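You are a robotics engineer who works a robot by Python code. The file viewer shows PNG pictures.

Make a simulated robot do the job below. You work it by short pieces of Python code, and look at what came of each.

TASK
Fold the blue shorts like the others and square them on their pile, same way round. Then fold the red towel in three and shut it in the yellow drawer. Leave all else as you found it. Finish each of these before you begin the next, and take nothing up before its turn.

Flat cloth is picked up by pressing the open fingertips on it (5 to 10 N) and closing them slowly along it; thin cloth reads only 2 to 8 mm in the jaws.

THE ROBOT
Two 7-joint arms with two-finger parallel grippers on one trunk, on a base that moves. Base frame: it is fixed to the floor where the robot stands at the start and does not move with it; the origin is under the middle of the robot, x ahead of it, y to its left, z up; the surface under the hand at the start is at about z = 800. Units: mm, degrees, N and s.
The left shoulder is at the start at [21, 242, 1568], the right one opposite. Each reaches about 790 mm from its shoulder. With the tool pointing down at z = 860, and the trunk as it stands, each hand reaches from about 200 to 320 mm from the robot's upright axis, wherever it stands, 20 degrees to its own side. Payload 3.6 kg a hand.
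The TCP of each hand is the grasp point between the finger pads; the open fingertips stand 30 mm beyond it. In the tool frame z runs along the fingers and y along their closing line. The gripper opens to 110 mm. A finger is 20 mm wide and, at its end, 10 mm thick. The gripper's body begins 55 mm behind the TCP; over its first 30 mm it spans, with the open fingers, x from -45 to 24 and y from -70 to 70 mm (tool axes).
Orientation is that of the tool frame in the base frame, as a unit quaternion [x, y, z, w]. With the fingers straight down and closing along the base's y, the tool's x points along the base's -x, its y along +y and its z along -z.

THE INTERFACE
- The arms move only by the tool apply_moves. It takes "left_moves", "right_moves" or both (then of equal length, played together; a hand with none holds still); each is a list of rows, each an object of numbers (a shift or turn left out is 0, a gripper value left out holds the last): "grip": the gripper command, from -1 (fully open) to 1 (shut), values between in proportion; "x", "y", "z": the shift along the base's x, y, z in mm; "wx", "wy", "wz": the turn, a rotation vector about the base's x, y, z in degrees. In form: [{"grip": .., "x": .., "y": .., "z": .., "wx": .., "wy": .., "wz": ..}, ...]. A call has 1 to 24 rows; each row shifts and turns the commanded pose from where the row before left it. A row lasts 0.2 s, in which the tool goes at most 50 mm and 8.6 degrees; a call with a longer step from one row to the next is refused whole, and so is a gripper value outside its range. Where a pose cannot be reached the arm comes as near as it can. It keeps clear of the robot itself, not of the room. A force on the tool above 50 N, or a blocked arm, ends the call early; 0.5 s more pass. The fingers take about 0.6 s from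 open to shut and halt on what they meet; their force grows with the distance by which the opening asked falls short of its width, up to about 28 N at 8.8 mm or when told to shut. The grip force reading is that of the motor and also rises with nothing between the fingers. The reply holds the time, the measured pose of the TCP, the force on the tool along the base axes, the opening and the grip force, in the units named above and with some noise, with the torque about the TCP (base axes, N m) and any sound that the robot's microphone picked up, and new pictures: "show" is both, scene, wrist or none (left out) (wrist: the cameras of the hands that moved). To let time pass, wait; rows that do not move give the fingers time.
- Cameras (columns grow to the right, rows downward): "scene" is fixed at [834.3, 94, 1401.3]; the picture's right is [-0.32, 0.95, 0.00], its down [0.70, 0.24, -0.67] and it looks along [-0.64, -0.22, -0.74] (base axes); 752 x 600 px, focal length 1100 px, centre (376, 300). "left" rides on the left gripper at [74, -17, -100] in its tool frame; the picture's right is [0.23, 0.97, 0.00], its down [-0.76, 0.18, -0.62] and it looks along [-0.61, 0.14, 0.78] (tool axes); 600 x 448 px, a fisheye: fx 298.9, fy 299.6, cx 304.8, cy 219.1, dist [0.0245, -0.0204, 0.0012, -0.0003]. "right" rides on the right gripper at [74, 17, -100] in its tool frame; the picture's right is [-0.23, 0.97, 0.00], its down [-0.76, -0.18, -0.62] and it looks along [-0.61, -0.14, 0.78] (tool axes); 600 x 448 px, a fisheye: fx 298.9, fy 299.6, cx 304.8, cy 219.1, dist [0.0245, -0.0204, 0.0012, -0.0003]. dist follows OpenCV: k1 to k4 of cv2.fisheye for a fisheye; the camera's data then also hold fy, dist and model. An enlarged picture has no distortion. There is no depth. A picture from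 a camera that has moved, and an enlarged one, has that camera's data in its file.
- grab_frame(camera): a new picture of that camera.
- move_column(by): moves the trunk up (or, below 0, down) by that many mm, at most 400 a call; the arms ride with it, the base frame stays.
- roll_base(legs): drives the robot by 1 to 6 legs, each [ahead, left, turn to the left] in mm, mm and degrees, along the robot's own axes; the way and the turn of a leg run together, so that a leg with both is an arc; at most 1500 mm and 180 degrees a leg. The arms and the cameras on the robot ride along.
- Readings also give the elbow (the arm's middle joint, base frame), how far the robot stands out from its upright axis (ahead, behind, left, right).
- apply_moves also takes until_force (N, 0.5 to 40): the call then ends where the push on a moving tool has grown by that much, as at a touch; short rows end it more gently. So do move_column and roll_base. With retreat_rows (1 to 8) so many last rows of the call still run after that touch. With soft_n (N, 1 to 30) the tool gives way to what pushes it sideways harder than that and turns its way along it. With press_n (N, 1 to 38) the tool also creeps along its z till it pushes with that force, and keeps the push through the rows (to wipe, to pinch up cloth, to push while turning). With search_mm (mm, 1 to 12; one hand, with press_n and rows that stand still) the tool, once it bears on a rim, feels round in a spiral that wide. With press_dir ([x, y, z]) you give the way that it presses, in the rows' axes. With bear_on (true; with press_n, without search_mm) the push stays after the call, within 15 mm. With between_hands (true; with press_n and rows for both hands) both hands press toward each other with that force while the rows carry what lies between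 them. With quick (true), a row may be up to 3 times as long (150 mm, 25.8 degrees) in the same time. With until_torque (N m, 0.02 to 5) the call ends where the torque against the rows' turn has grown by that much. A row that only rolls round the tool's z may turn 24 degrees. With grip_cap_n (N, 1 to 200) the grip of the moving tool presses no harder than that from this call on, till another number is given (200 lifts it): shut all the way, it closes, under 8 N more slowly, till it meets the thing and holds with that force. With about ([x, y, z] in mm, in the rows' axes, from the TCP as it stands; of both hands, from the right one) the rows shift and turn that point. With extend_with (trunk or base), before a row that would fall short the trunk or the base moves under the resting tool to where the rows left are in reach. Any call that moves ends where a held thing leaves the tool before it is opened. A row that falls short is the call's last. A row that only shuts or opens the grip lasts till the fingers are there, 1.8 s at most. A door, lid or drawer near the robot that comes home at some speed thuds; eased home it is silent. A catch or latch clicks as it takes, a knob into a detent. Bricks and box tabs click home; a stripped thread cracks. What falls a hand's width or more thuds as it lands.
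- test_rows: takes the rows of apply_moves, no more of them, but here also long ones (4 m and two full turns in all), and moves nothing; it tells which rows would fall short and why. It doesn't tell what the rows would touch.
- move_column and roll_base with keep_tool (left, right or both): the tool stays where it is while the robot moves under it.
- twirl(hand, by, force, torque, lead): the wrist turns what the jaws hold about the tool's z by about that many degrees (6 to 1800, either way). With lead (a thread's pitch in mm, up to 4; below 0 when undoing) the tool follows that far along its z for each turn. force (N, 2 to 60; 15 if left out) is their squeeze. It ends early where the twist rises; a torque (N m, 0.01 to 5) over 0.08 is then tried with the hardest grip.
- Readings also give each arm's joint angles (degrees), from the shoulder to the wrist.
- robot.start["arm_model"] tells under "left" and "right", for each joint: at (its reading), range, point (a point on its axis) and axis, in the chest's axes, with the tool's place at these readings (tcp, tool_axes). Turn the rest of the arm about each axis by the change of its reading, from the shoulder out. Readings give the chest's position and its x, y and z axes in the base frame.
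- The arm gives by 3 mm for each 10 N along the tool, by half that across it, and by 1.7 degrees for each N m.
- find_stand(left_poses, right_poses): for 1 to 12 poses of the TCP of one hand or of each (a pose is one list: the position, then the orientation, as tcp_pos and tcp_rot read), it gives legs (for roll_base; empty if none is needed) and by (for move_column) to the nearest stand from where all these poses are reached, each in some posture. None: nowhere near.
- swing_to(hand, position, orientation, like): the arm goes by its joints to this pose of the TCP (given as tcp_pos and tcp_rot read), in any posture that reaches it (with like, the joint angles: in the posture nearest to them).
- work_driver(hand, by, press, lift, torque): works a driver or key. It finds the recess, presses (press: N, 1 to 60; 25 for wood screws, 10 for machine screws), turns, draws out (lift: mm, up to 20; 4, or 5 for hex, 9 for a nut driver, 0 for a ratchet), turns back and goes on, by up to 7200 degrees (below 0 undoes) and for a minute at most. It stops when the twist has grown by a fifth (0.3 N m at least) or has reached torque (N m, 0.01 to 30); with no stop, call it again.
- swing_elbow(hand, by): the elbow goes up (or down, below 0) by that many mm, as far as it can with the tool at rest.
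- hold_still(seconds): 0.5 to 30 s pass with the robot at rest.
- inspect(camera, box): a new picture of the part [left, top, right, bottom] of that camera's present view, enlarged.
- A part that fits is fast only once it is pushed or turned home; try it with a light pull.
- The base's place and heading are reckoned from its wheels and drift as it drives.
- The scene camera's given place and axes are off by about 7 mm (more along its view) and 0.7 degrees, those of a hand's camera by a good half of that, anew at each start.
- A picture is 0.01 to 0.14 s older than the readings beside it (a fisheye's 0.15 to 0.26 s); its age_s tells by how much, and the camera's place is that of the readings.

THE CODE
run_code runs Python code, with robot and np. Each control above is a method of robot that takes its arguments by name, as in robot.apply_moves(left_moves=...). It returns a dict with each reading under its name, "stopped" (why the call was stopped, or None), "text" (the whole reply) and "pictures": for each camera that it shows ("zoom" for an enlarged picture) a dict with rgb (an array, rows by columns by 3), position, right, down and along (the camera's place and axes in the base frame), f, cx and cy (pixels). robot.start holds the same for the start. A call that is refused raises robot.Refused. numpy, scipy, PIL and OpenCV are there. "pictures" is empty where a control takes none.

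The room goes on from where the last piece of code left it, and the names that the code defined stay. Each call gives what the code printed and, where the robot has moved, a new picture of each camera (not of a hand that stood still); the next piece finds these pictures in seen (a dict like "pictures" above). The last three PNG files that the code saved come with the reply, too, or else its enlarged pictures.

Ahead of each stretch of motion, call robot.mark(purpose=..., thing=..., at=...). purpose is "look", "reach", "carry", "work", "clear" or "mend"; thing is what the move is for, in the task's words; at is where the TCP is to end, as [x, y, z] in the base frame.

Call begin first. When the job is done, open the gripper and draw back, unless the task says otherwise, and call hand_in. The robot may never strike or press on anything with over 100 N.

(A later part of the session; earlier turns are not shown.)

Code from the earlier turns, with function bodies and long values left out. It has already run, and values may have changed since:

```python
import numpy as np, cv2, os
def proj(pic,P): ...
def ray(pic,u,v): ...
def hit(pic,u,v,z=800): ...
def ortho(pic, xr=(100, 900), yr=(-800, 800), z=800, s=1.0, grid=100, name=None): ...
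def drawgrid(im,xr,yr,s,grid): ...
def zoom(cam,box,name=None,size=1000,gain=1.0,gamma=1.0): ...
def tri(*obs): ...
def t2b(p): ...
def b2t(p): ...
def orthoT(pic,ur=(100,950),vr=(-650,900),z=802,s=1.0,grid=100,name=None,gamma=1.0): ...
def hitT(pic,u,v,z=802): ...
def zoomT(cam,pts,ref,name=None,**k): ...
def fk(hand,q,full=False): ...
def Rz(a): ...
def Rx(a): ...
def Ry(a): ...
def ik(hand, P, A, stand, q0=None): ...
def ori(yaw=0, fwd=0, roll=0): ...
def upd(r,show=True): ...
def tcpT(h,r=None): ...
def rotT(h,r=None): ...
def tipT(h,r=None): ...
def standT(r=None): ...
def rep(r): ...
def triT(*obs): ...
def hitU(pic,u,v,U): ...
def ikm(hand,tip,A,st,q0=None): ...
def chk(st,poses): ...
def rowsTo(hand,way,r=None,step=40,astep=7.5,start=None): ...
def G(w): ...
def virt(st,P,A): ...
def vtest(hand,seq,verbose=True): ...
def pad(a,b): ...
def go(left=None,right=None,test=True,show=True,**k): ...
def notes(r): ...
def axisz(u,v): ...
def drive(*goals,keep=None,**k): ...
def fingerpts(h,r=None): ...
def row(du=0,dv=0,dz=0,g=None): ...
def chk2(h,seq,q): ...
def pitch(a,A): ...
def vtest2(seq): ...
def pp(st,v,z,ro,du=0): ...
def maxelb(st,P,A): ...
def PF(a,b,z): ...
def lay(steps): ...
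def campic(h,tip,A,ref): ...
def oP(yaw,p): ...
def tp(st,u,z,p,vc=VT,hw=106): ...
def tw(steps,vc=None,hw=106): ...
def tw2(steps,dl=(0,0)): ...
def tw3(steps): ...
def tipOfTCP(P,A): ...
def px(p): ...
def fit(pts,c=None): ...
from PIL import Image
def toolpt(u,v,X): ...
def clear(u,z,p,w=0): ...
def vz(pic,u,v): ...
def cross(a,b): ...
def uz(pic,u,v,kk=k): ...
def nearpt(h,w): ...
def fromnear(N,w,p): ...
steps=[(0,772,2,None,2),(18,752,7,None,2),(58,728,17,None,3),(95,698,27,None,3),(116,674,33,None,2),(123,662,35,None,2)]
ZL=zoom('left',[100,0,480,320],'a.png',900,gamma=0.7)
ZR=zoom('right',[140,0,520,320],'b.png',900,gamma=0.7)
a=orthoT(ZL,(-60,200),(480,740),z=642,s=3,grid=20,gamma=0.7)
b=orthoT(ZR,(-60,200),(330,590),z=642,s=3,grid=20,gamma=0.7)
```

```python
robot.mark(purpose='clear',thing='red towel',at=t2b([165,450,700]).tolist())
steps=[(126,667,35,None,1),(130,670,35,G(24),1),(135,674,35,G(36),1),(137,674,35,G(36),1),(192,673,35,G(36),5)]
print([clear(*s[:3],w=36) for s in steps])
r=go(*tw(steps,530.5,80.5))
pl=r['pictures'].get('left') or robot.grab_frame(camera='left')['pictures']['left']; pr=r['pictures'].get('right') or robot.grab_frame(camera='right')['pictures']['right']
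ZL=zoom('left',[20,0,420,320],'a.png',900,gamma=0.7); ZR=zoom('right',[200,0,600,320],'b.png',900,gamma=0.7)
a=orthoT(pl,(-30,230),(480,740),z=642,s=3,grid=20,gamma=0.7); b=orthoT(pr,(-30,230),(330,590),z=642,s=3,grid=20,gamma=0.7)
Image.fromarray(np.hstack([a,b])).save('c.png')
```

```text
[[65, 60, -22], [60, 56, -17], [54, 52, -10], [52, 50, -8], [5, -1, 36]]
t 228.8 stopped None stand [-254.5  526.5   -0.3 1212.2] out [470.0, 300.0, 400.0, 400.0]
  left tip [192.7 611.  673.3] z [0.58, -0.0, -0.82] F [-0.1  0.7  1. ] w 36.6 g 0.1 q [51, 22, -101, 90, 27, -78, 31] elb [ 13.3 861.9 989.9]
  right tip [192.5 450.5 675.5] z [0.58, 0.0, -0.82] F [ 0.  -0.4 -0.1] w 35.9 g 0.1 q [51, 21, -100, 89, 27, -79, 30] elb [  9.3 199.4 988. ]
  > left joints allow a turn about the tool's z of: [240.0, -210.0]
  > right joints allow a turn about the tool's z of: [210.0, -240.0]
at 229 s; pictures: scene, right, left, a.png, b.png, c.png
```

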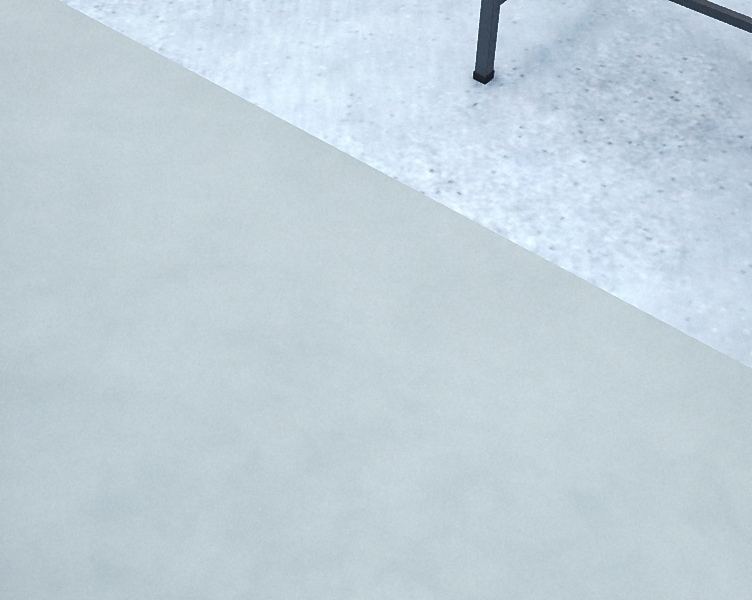

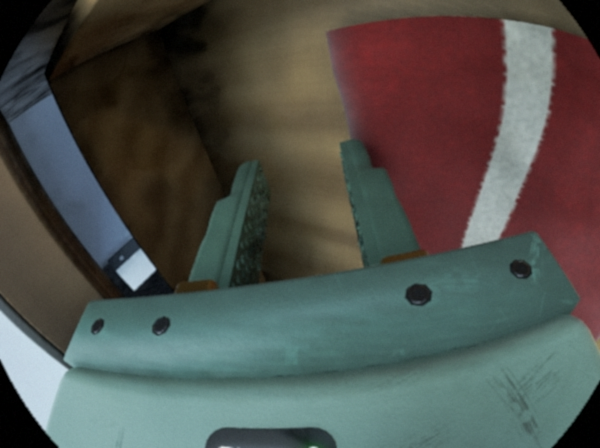

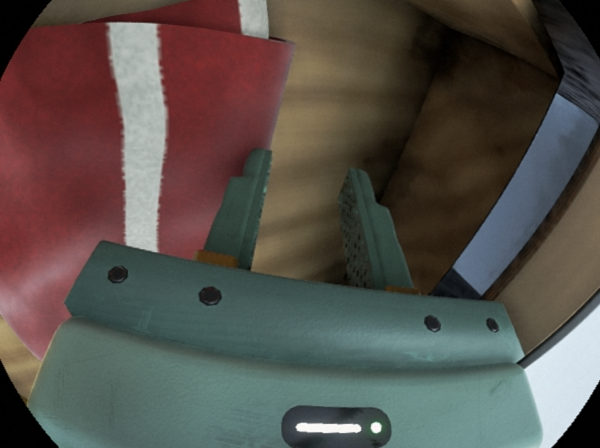

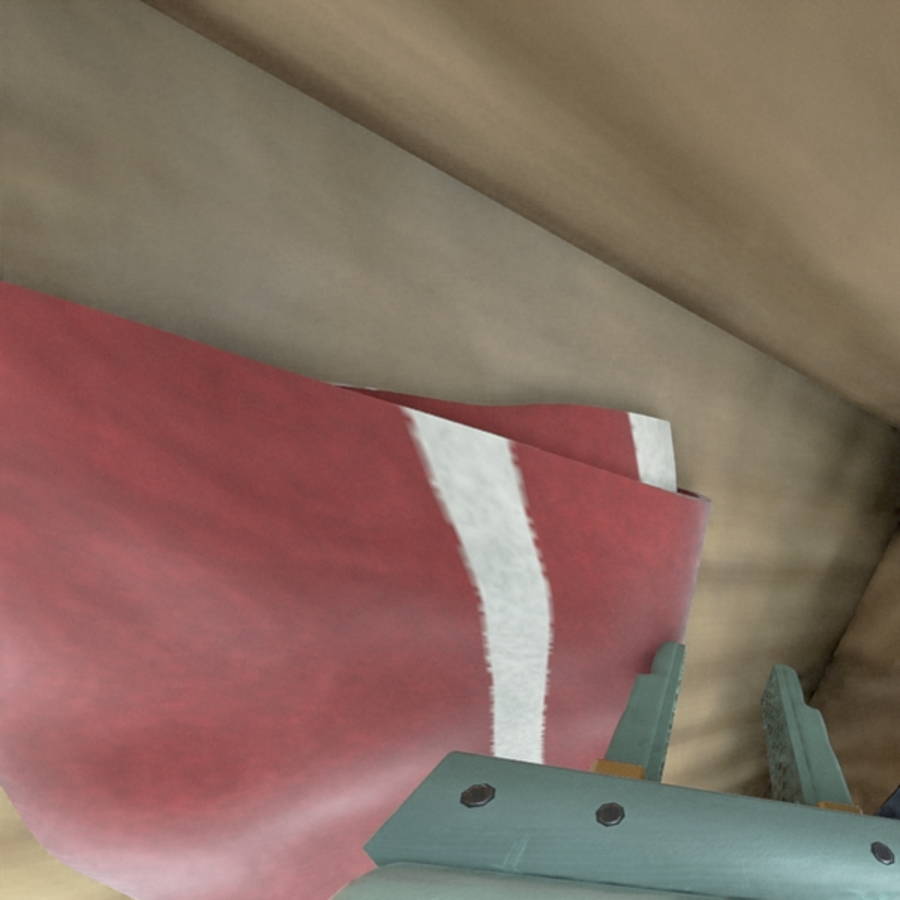

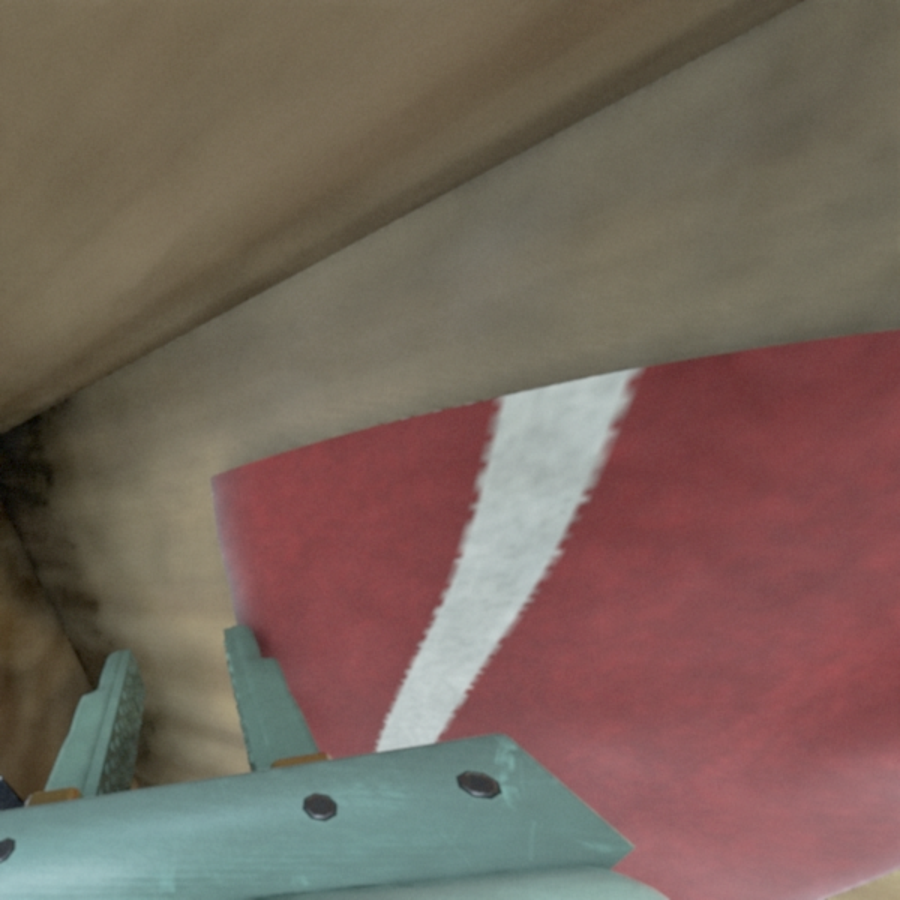

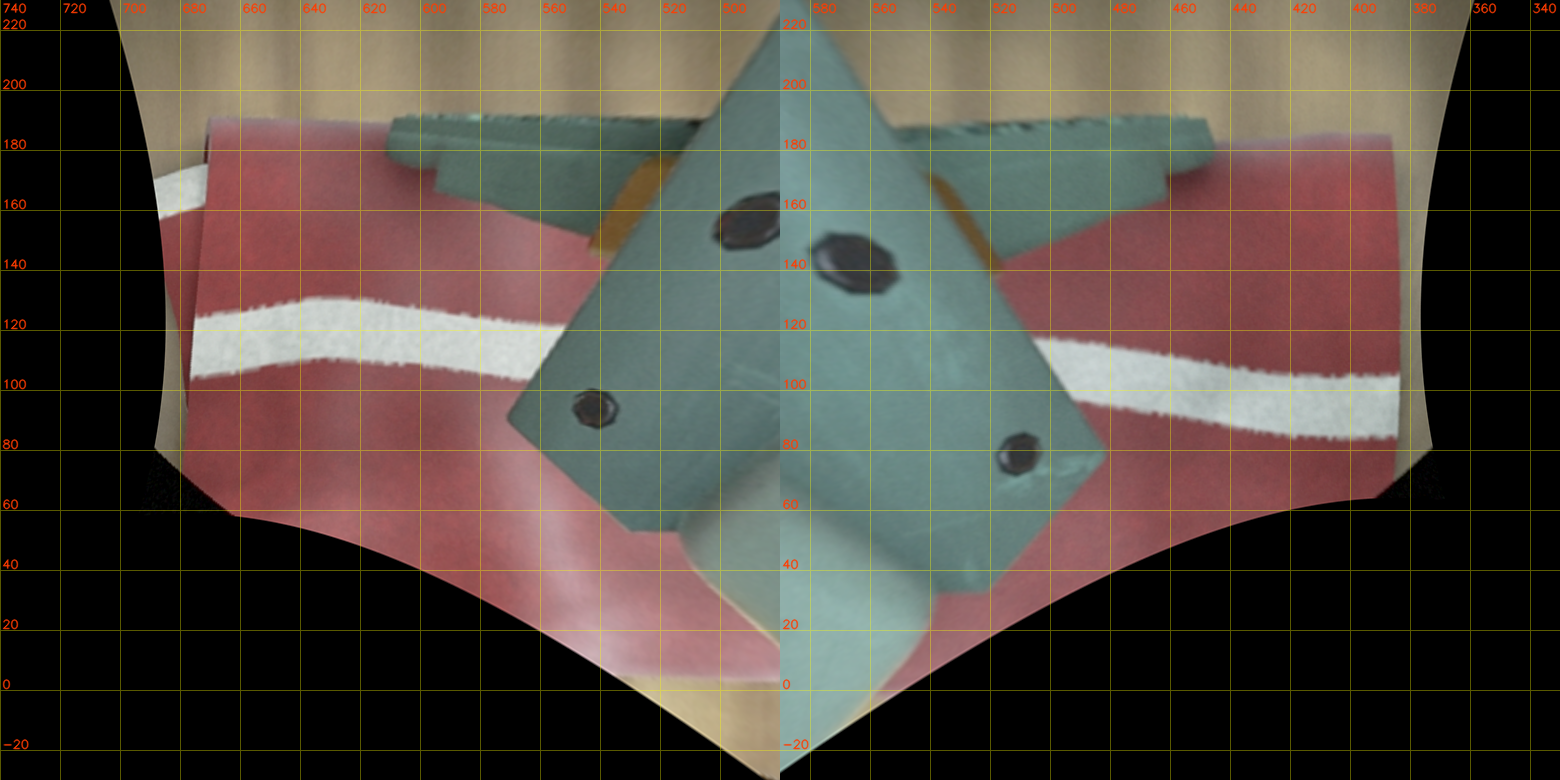

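```python
robot.mark(purpose='clear',thing='red towel',at=t2b([60,430,860]).tolist())
l=rowsTo('left',[((160,612,715),oP(-90,31),None,2),((105,622,775),oP(-90,15),G(60),3),((70,635,830),oP(-90,2),G(70),2)])
rr=rowsTo('right',[((160,449,717),oP(90,31),None,2),((105,440,777),oP(90,15),G(60),3),((60,425,830),oP(90,0),G(70),2)])
r=go(l,rr)
ZL=zoom('left',[150,0,480,300],'a.png',1000,gamma=0.75); ZR=zoom('right',[130,0,460,300],'b.png',1000,gamma=0.75)
a=orthoT(ZL,(-70,230),(360,740),z=643,s=2.2,grid=20,gamma=0.7); b=orthoT(ZR,(-70,230),(330,710),z=643,s=2.2,grid=20,gamma=0.7)
Image.fromarray(np.hstack([a,b])).save('c.png')
```

```text
t 230.7 stopped None stand [-254.5  526.5   -0.3 1211.9] out [380.0, 300.0, 460.0, 450.0]
  left tip [ 69.  634.8 829.3] z [0.03, 0.0, -1.0] F [-0.2  0.2  0.2] w 70.6 g 0.0 q [65, 35, -90, 126, 91, -110, 36] elb [  41.1  923.  1063.1]
  right tip [ 60.  424.5 829.6] z [0.0, -0.0, -1.0] F [-0.1 -0.2  0.2] w 69.9 g 0.0 q [64, 34, -89, 125, 93, -112, 36] elb [  34.4  136.1 1057.1]
  > left joints allow a turn about the tool's z of: [200.0, -130.0]
  > right joints allow a turn about the tool's z of: [130.0, -210.0]
at 231 s; pictures: scene, right, left, a.png, b.png, c.png
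```

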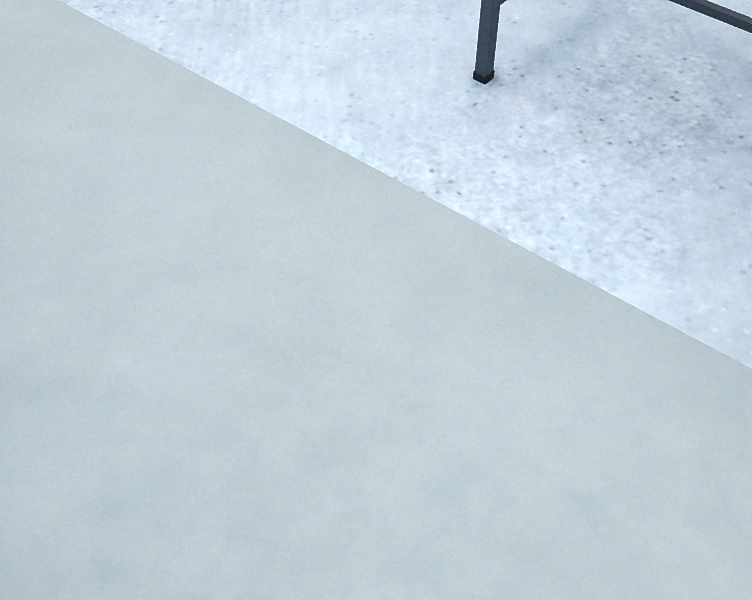

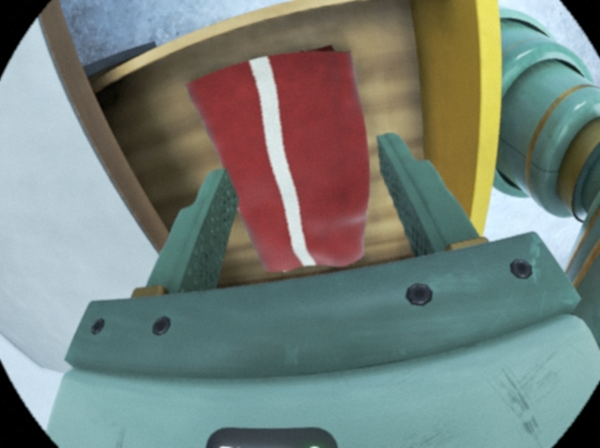

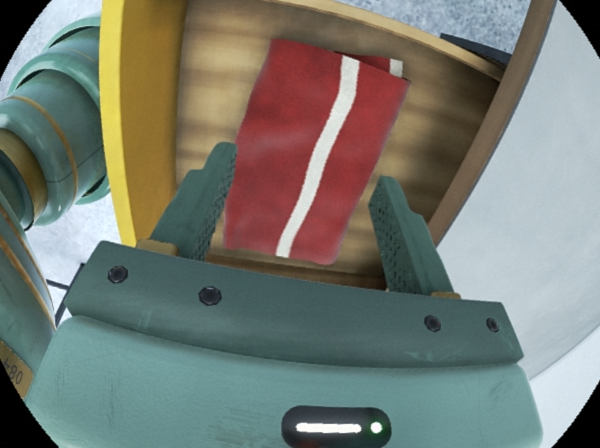

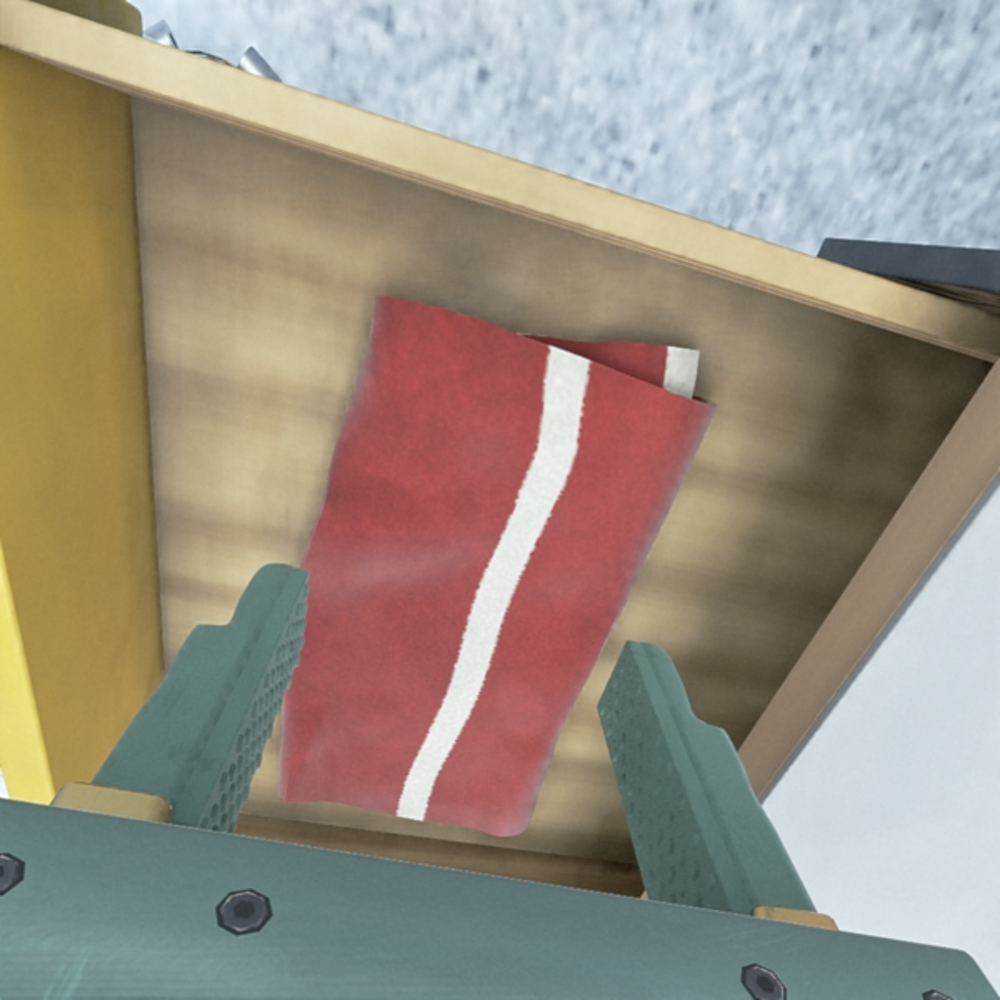

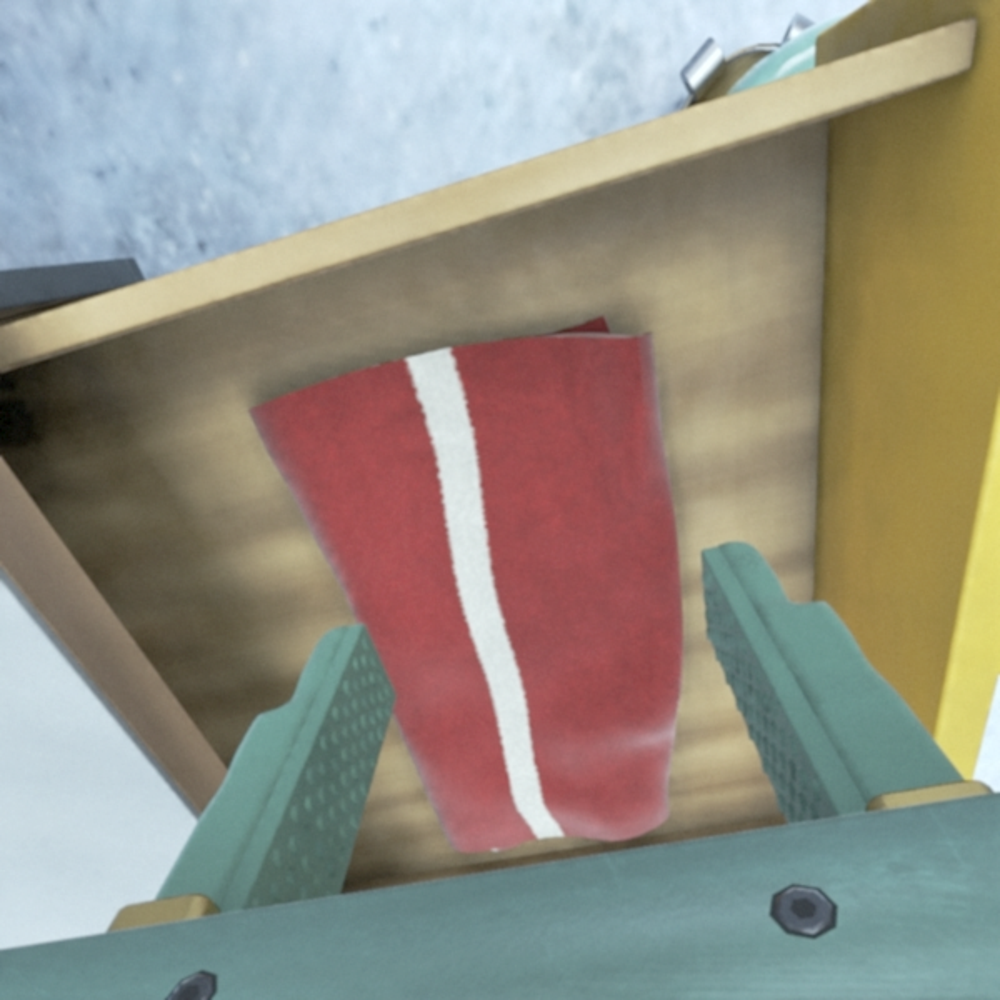

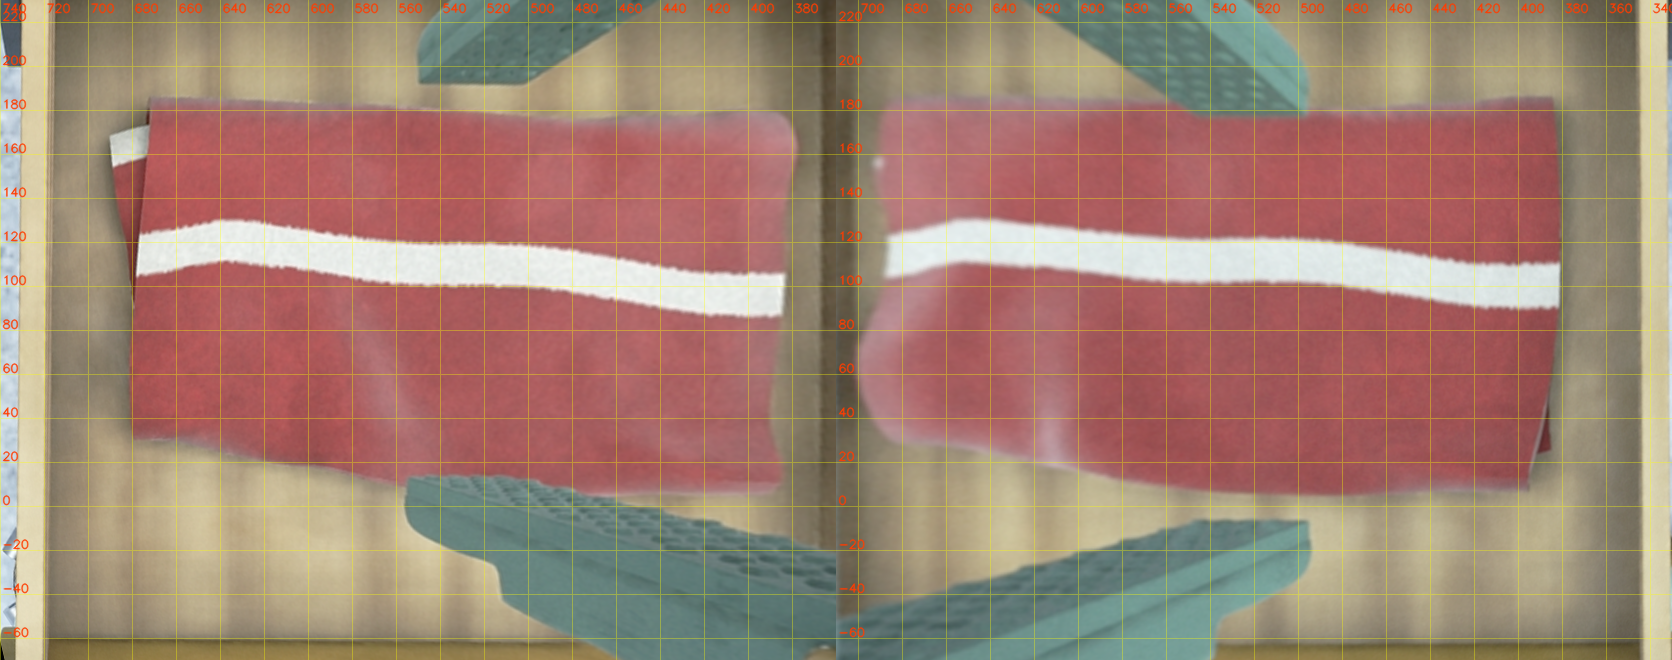

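```python
za=zoom('left',[245,25,365,125],'a.png',1100,gamma=0.7); zb=zoom('right',[290,195,385,280],'b.png',1100,gamma=0.7); zc=zoom('right',[290,30,380,110],'c.png',900,gamma=0.7)
```

```text
at 231 s; pictures: a.png, b.png, c.png
```

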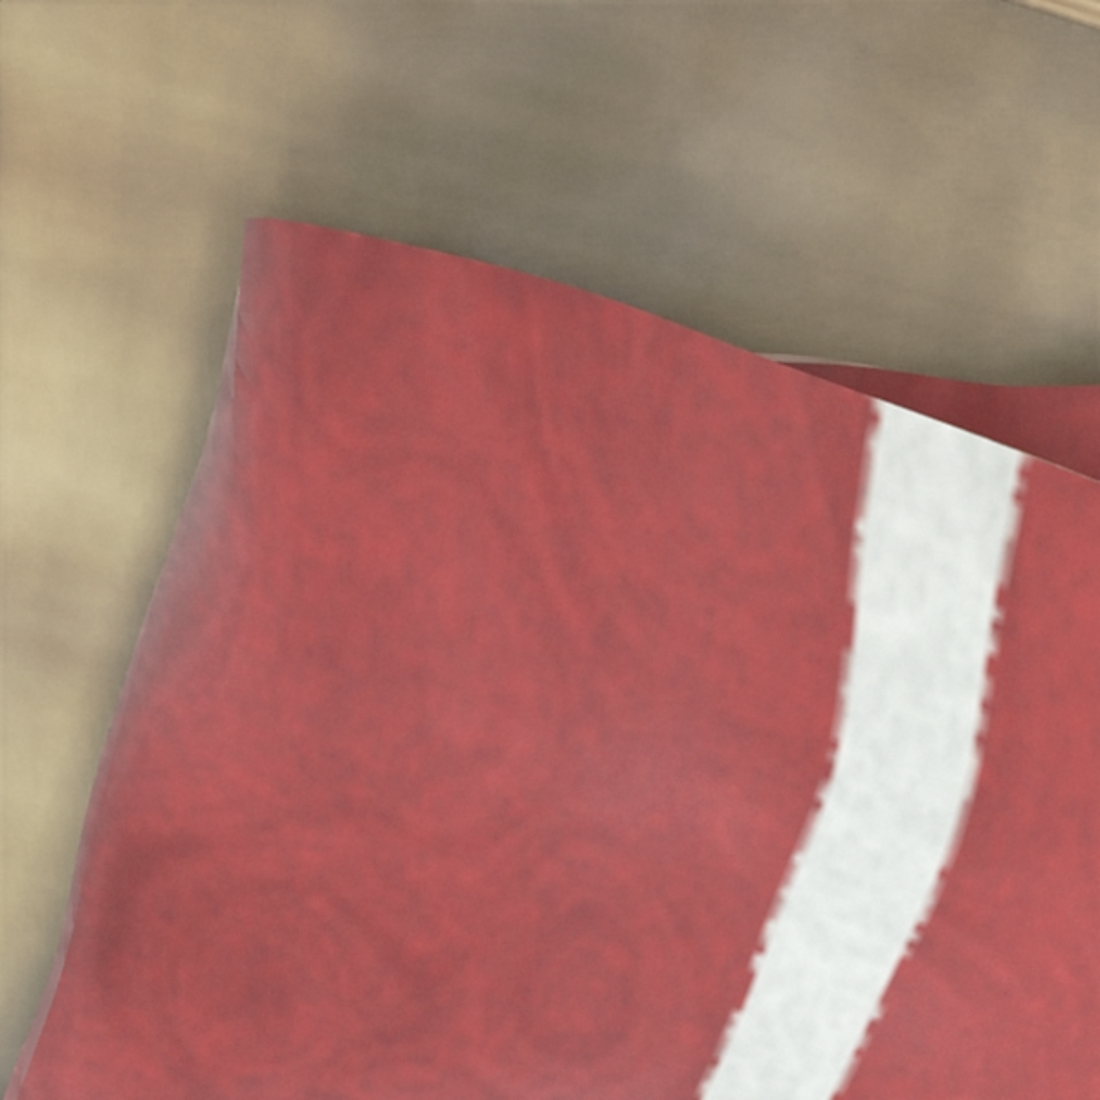

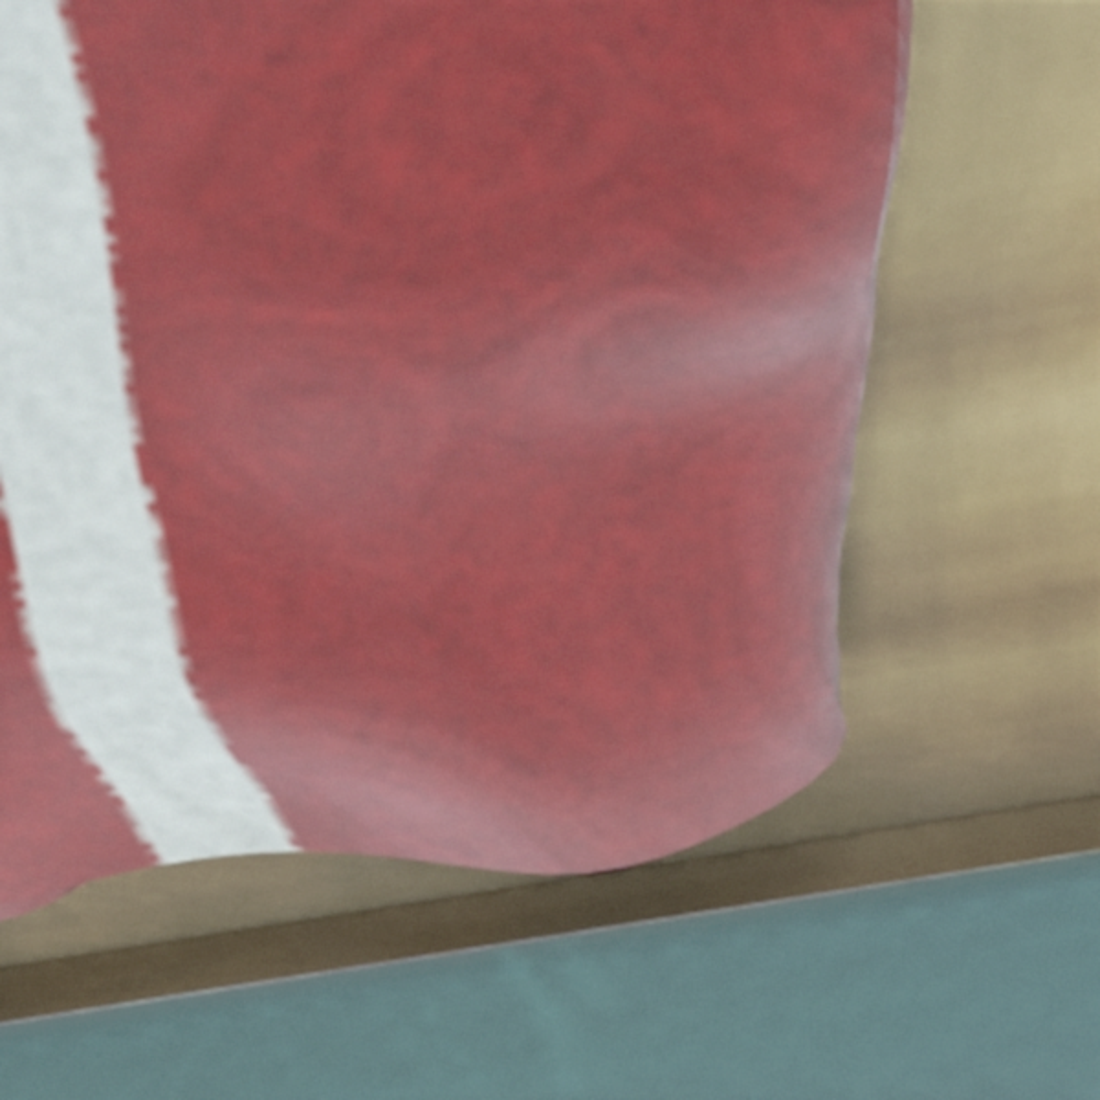

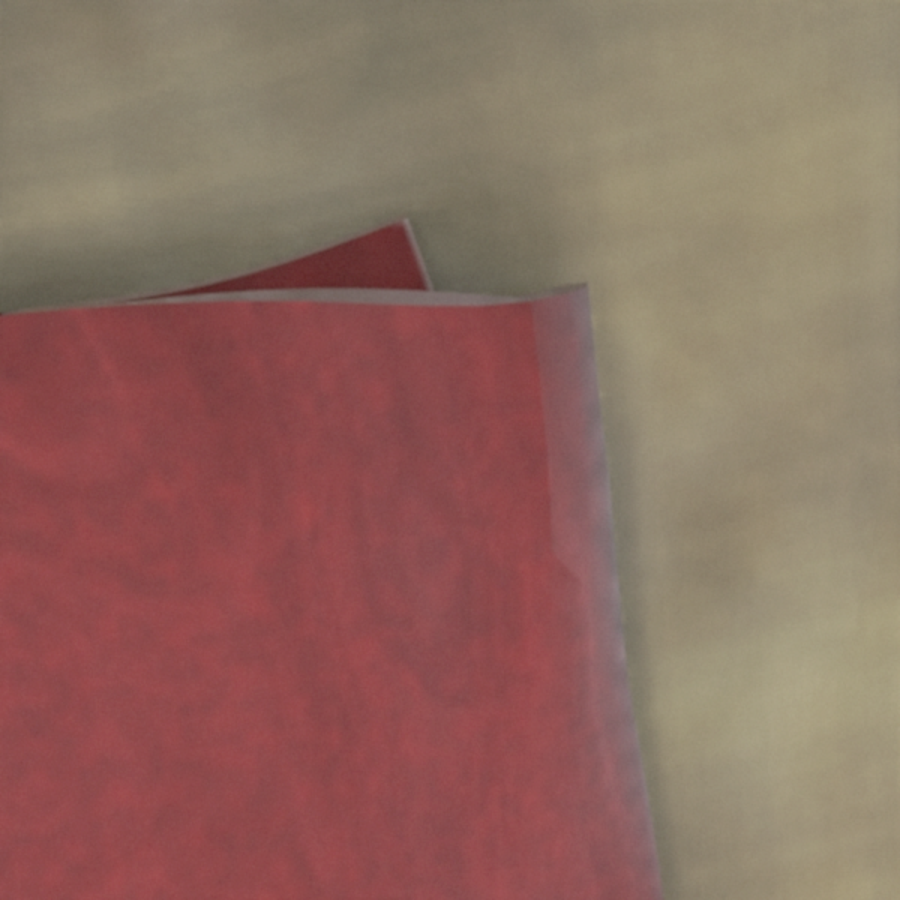

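```python
pl=robot.grab_frame(camera='left')['pictures']['left']; pr=robot.grab_frame(camera='right')['pictures']['right']
for z in (770,776,782):
    print(z,'R inner/outer',hitT(pr,479,60,z),hitT(pr,500,60,z),'L',hitT(pl,119,100,z),hitT(pl,101,100,z))
print('inner face at floor',hitT(pr,421,100,634),hitT(pl,177,100,634))
st=standT()
for v0,p0 in ((375,-5),(365,-12),(400,-12),(420,-15)):
    seq=[(st,(-50,v0+15,825),oP(90,p0/2)),(st,(-108,v0,805),oP(90,p0)),(st,(-108,v0,752),oP(90,p0)),(st,(20,v0,752),oP(90,8)),(st,(185,v0,748),oP(90,25)),(st,(120,v0-20,830),oP(90,15))]
    print(v0,p0,vtest('right',seq))
print(vtest('left',[(st,(110,720,900),oP(-90,5))]))
```

```text
770 R inner/outer [-65.  391.8 770. ] [-82.7 392.2 770. ] L [-62.8 639.9 770. ] [-78.6 639.1 770. ]
776 R inner/outer [-61.6 390.5 776. ] [-78.7 390.8 776. ] L [-59.3 642.1 776. ] [-74.6 641.3 776. ]
782 R inner/outer [-58.2 389.2 782. ] [-74.7 389.5 782. ] L [-55.8 644.2 782. ] [-70.6 643.6 782. ]
inner face at floor [-65.3 463.3 634. ] [-64.5 596.1 634. ]
375 -5 right hand would fall short: row 2 (row 2: joint 4 at its end (1 is at the shoulder); short by 42.0 mm and 1.0 degrees; another posture of the arm reaches the last pose)
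365 -12 every row is in reach
400 -12 every row is in reach
420 -15 every row is in reach
every row is in reach
at 231 s; pictures: scene
```

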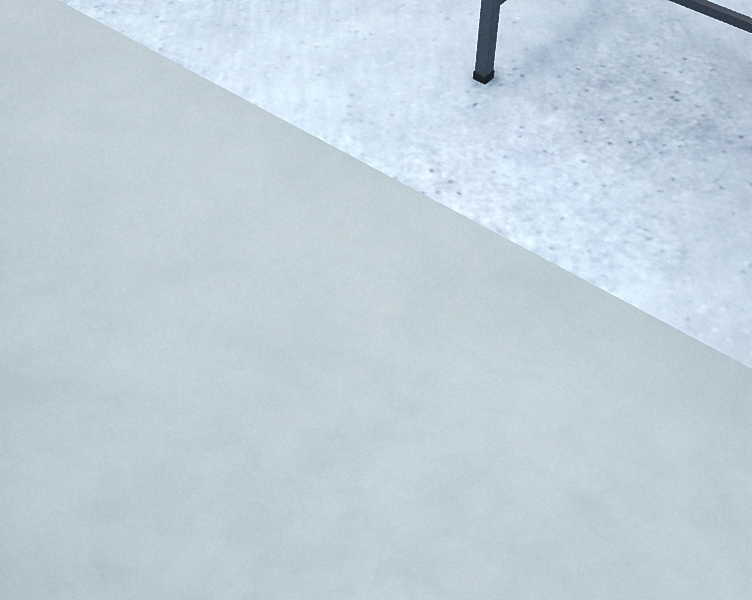

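```python
robot.mark(purpose='reach',thing='yellow drawer',at=t2b([-112,390,771]).tolist())
rr=rowsTo('right',[((-50,403,822),oP(90,-9),G(14),3),((-112,390,800),oP(90,-16),G(14),2),((-120,390,772),oP(90,-16),None,1),((-118,390,744),oP(90,-15),None,2)])
l=rowsTo('left',[((110,715,895),oP(-90,5),G(90),8)])
r=go(l,rr)
if r and r['stopped'] is None and abs(r['right_force'][2])<3:
    robot.mark(purpose='work',thing='yellow drawer',at=t2b([170,410,770]).tolist())
    rr=rowsTo('right',[((-102,390,743),oP(90,-13),None,2),((-75,392,742),oP(90,-8),None,2),((20,400,742),oP(90,8),None,5),((120,408,742),oP(90,20),None,5),((144,410,742),oP(90,22),None,2),((152,410,742),oP(90,22),None,1)])
    r=go(None,rr)
ZR=zoom('right',[100,0,500,300],'b.png',900)
```

```text
t 233.4 stopped None stand [-254.5  526.5   -0.3 1212. ] out [420.0, 300.0, 530.0, 490.0]
  left tip [110.9 714.7 895. ] z [0.08, 0.0, -1.0] F [-0.3  0.4  0.6] w 90.4 g 0.0 q [72, 51, -83, 131, 100, -109, 24] elb [  12.1  993.5 1121.1]
  right tip [-118.1  389.5  744.8] z [-0.26, -0.0, -0.96] F [ 0.  -0.1  0.2] w 13.6 g 0.1 q [45, 41, -101, 131, 77, -101, 37] elb [ -43.4  104.2 1004. ]
  > left joints allow a turn about the tool's z of: [200.0, -150.0]
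  > right joints allow a turn about the tool's z of: [140.0, -220.0]
t 237.1 stopped None stand [-254.5  526.5   -0.3 1212. ] out [430.0, 300.0, 530.0, 450.0]
  left tip [110.9 714.5 895. ] z [0.08, 0.0, -1.0] F [-0.3  0.5  0.5] w 90.4 g 0.1 q [72, 51, -83, 131, 100, -109, 24] elb [  12.3  992.4 1121.2]
  right tip [151.8 410.7 742. ] z [0.37, -0.0, -0.93] F [-3.7 -1.2 -1.4] w 13.1 g 0.0 q [54, 34, -92, 110, 52, -92, 23] elb [   6.   138.4 1019.9]
  > right joints allow a turn about the tool's z of: [210.0, -230.0]
at 237 s; pictures: scene, right, left, b.png
```

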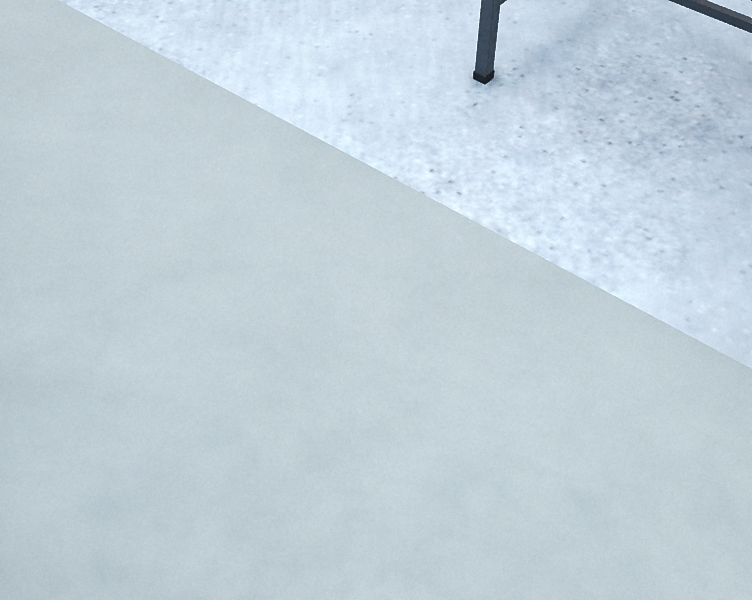

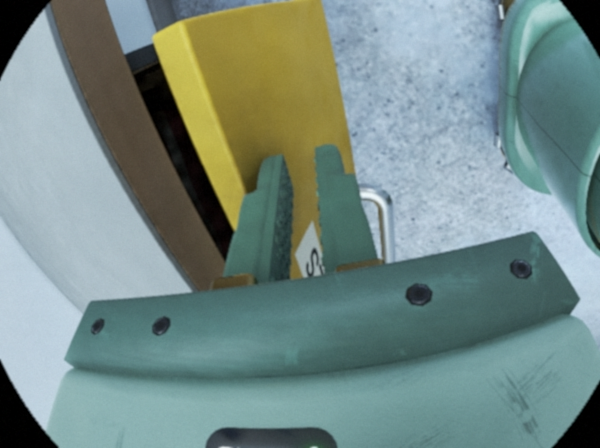

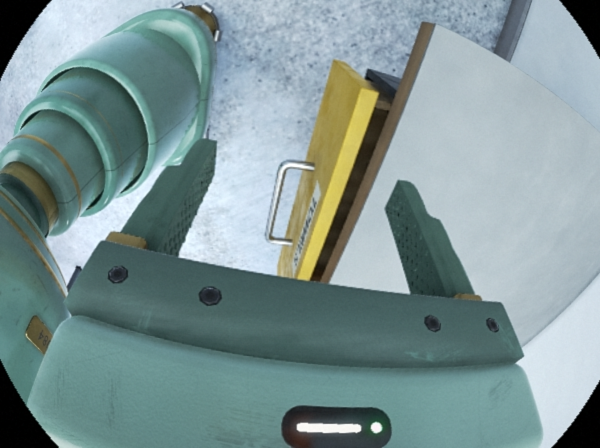

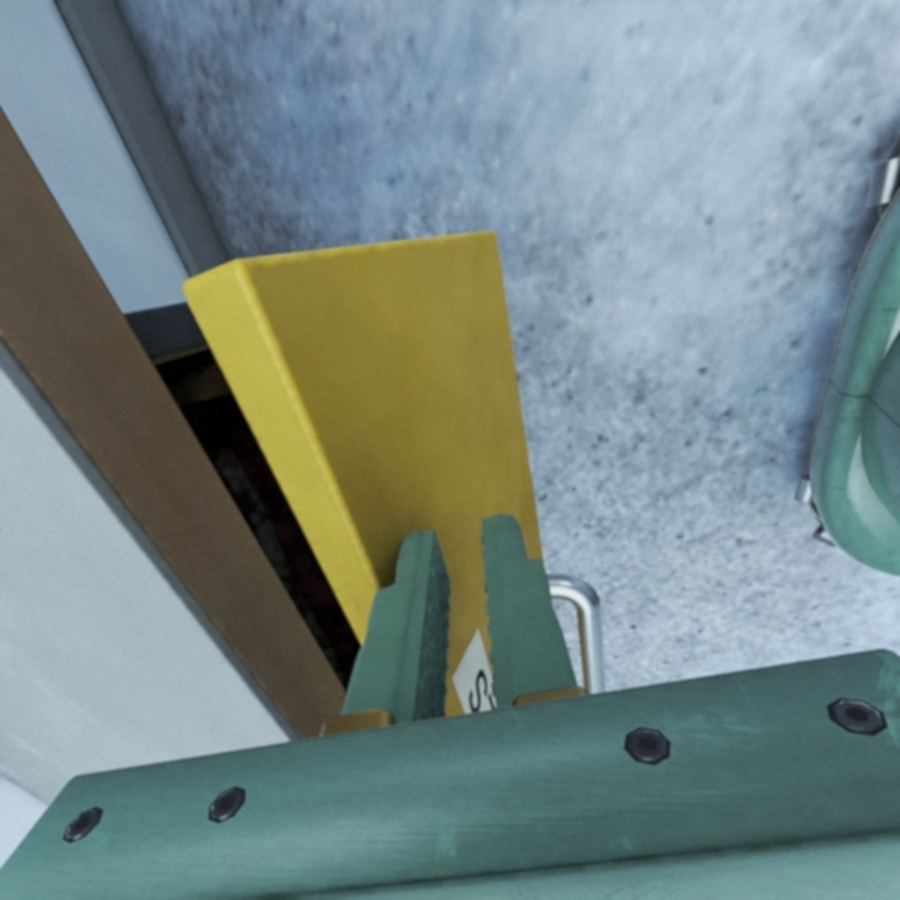

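```python
r=go(None,[row(5)]*5+[row(3)]*6,until_force=10)
ZR=zoom('right',[100,0,500,300],'b.png',900); ZL=zoom('left',[240,10,460,290],'a.png',900)
```

```text
t 239.4 stopped stopped in row 9 (right hand): the force on the tool changed by as much as was asked; the commanded pose now lies on the row's line, as far along as the tool got stand [-254.5  526.6   -0.3 1212. ] out [460.0, 300.0, 530.0, 440.0]
  left tip [110.5 714.7 895.1] z [0.08, 0.0, -1.0] F [-0.4  0.5  0.7] w 90.4 g 0.0 q [72, 51, -83, 131, 100, -109, 24] elb [  12.3  992.4 1121.2]
  right tip [178.3 411.  741.9] z [0.36, -0.0, -0.93] F [-4.5 -0.2  1.3] w 13.1 g 0.0 q [56, 32, -91, 105, 54, -88, 18] elb [  15.3  144.9 1024.1]
  > right joints allow a turn about the tool's z of: [210.0, -220.0]
  > heard: click
  > stopped in row 9 (right hand): the force on the tool changed by as much as was asked; the commanded pose now lies on the row's line, as far along as the tool got
at 239 s; pictures: scene, right, b.png, a.png
```

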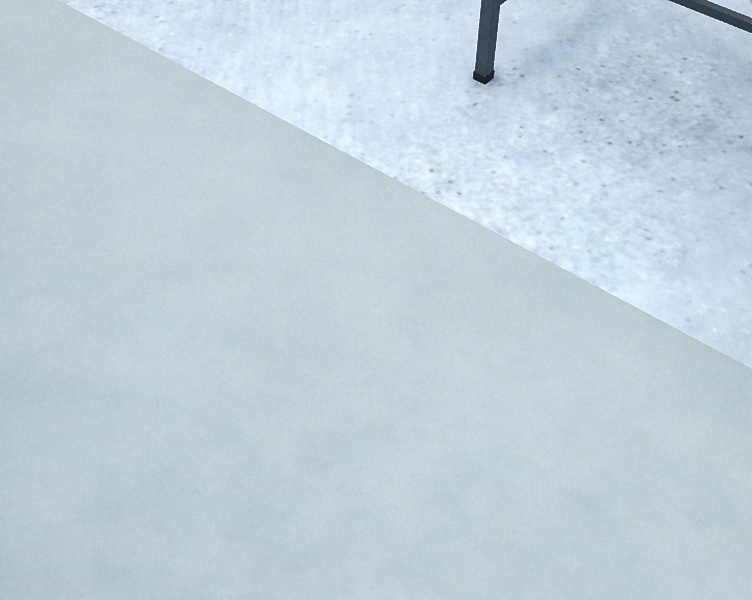

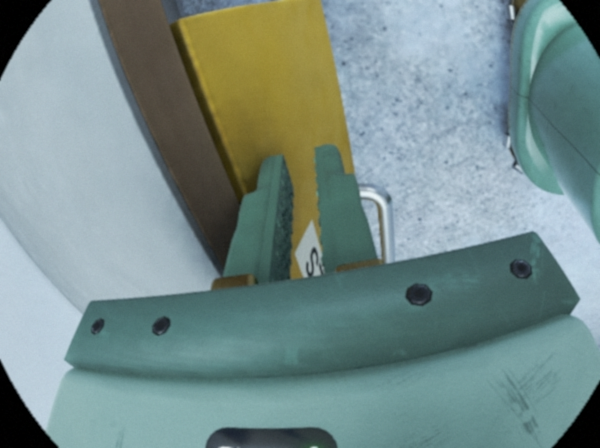

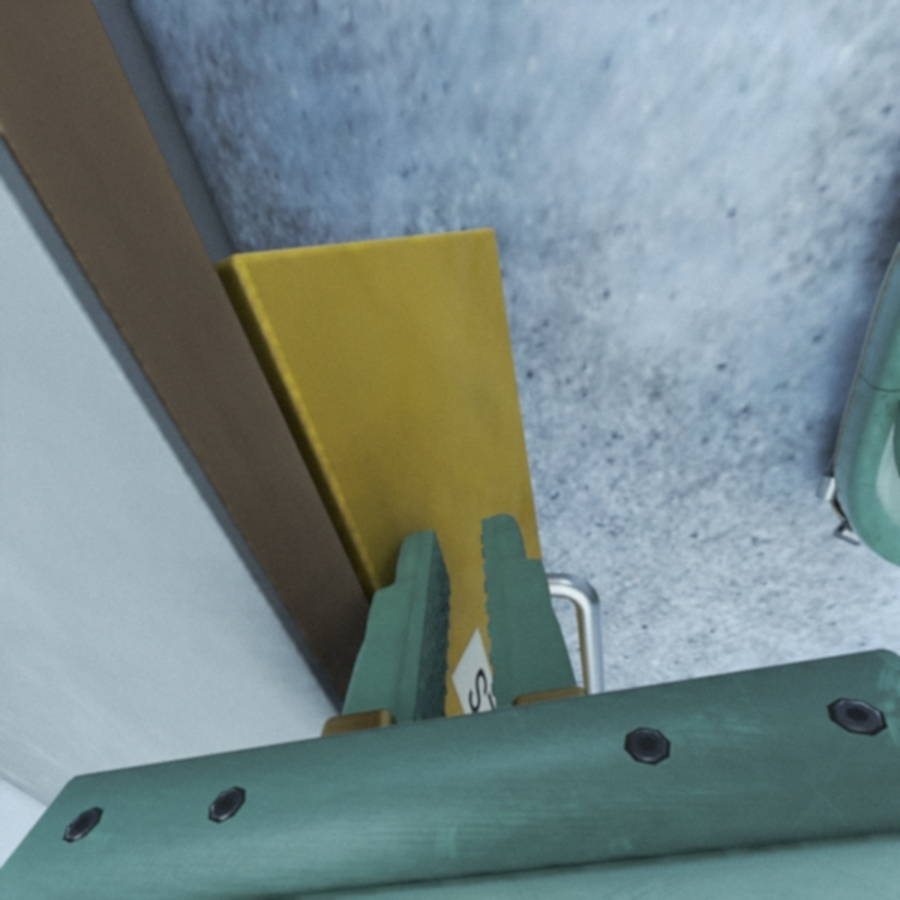

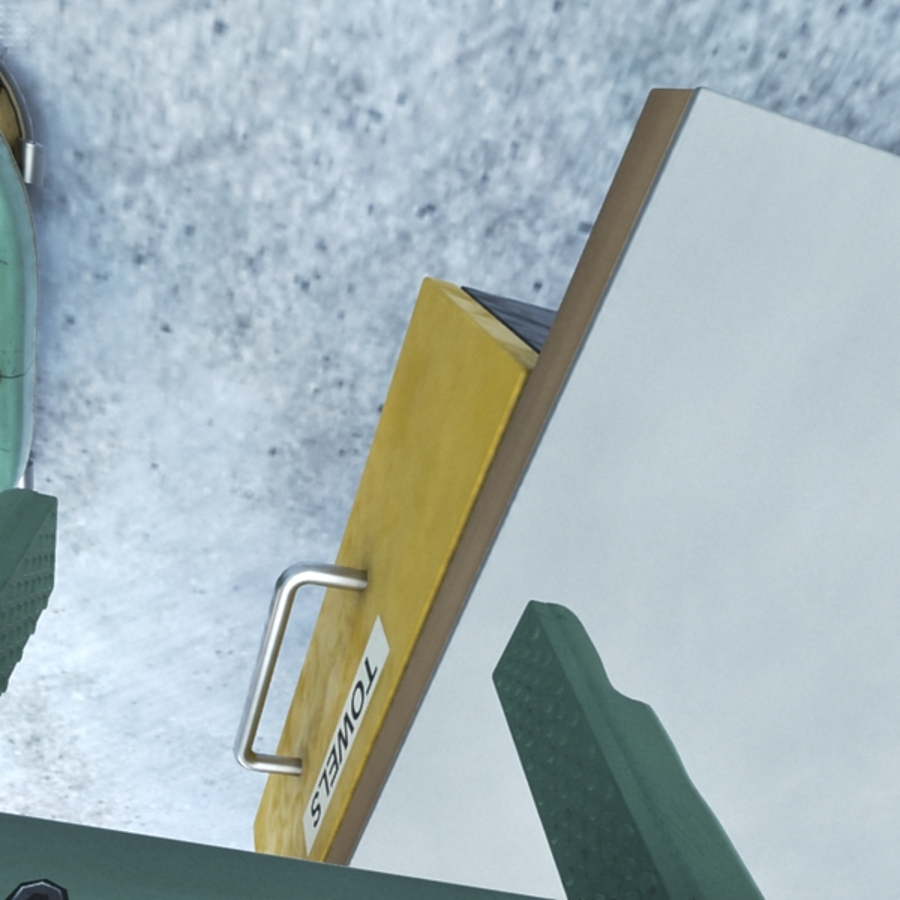

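```python
robot.mark(purpose='clear',thing='yellow drawer',at=t2b([95,360,910]).tolist())
rr=rowsTo('right',[((150,406,752),oP(90,21),None,2),((110,385,815),oP(90,13),G(60),3),((97,360,880),oP(90,5),G(100),3)])
r=go(None,rr)
ZL=zoom('left',[300,60,420,180],'a.png',900); ZR=zoom('right',[150,0,450,290],'b.png',900)
sc=robot.grab_frame(camera='scene')['pictures']['scene']
print(np.abs(sc['rgb'].astype(float)-seen['scene']['rgb']).mean())
```

```text
t 241.4 stopped None stand [-254.5  526.5   -0.3 1212. ] out [420.0, 300.0, 530.0, 520.0]
  left tip [110.9 714.7 894.8] z [0.08, 0.0, -1.0] F [-0.4  0.8  0.7] w 90.4 g 0.0 q [72, 51, -83, 131, 100, -109, 24] elb [  12.2  993.5 1120.9]
  right tip [ 98.6 360.3 879.5] z [0.1, 0.0, -0.99] F [0.1 0.2 0. ] w 99.8 g 0.0 q [70, 47, -85, 132, 96, -110, 28] elb [  13.3   77.2 1105. ]
  > right joints allow a turn about the tool's z of: [140.0, -200.0]
2.3807062647754136
at 241 s; pictures: scene, right, a.png, b.png
```

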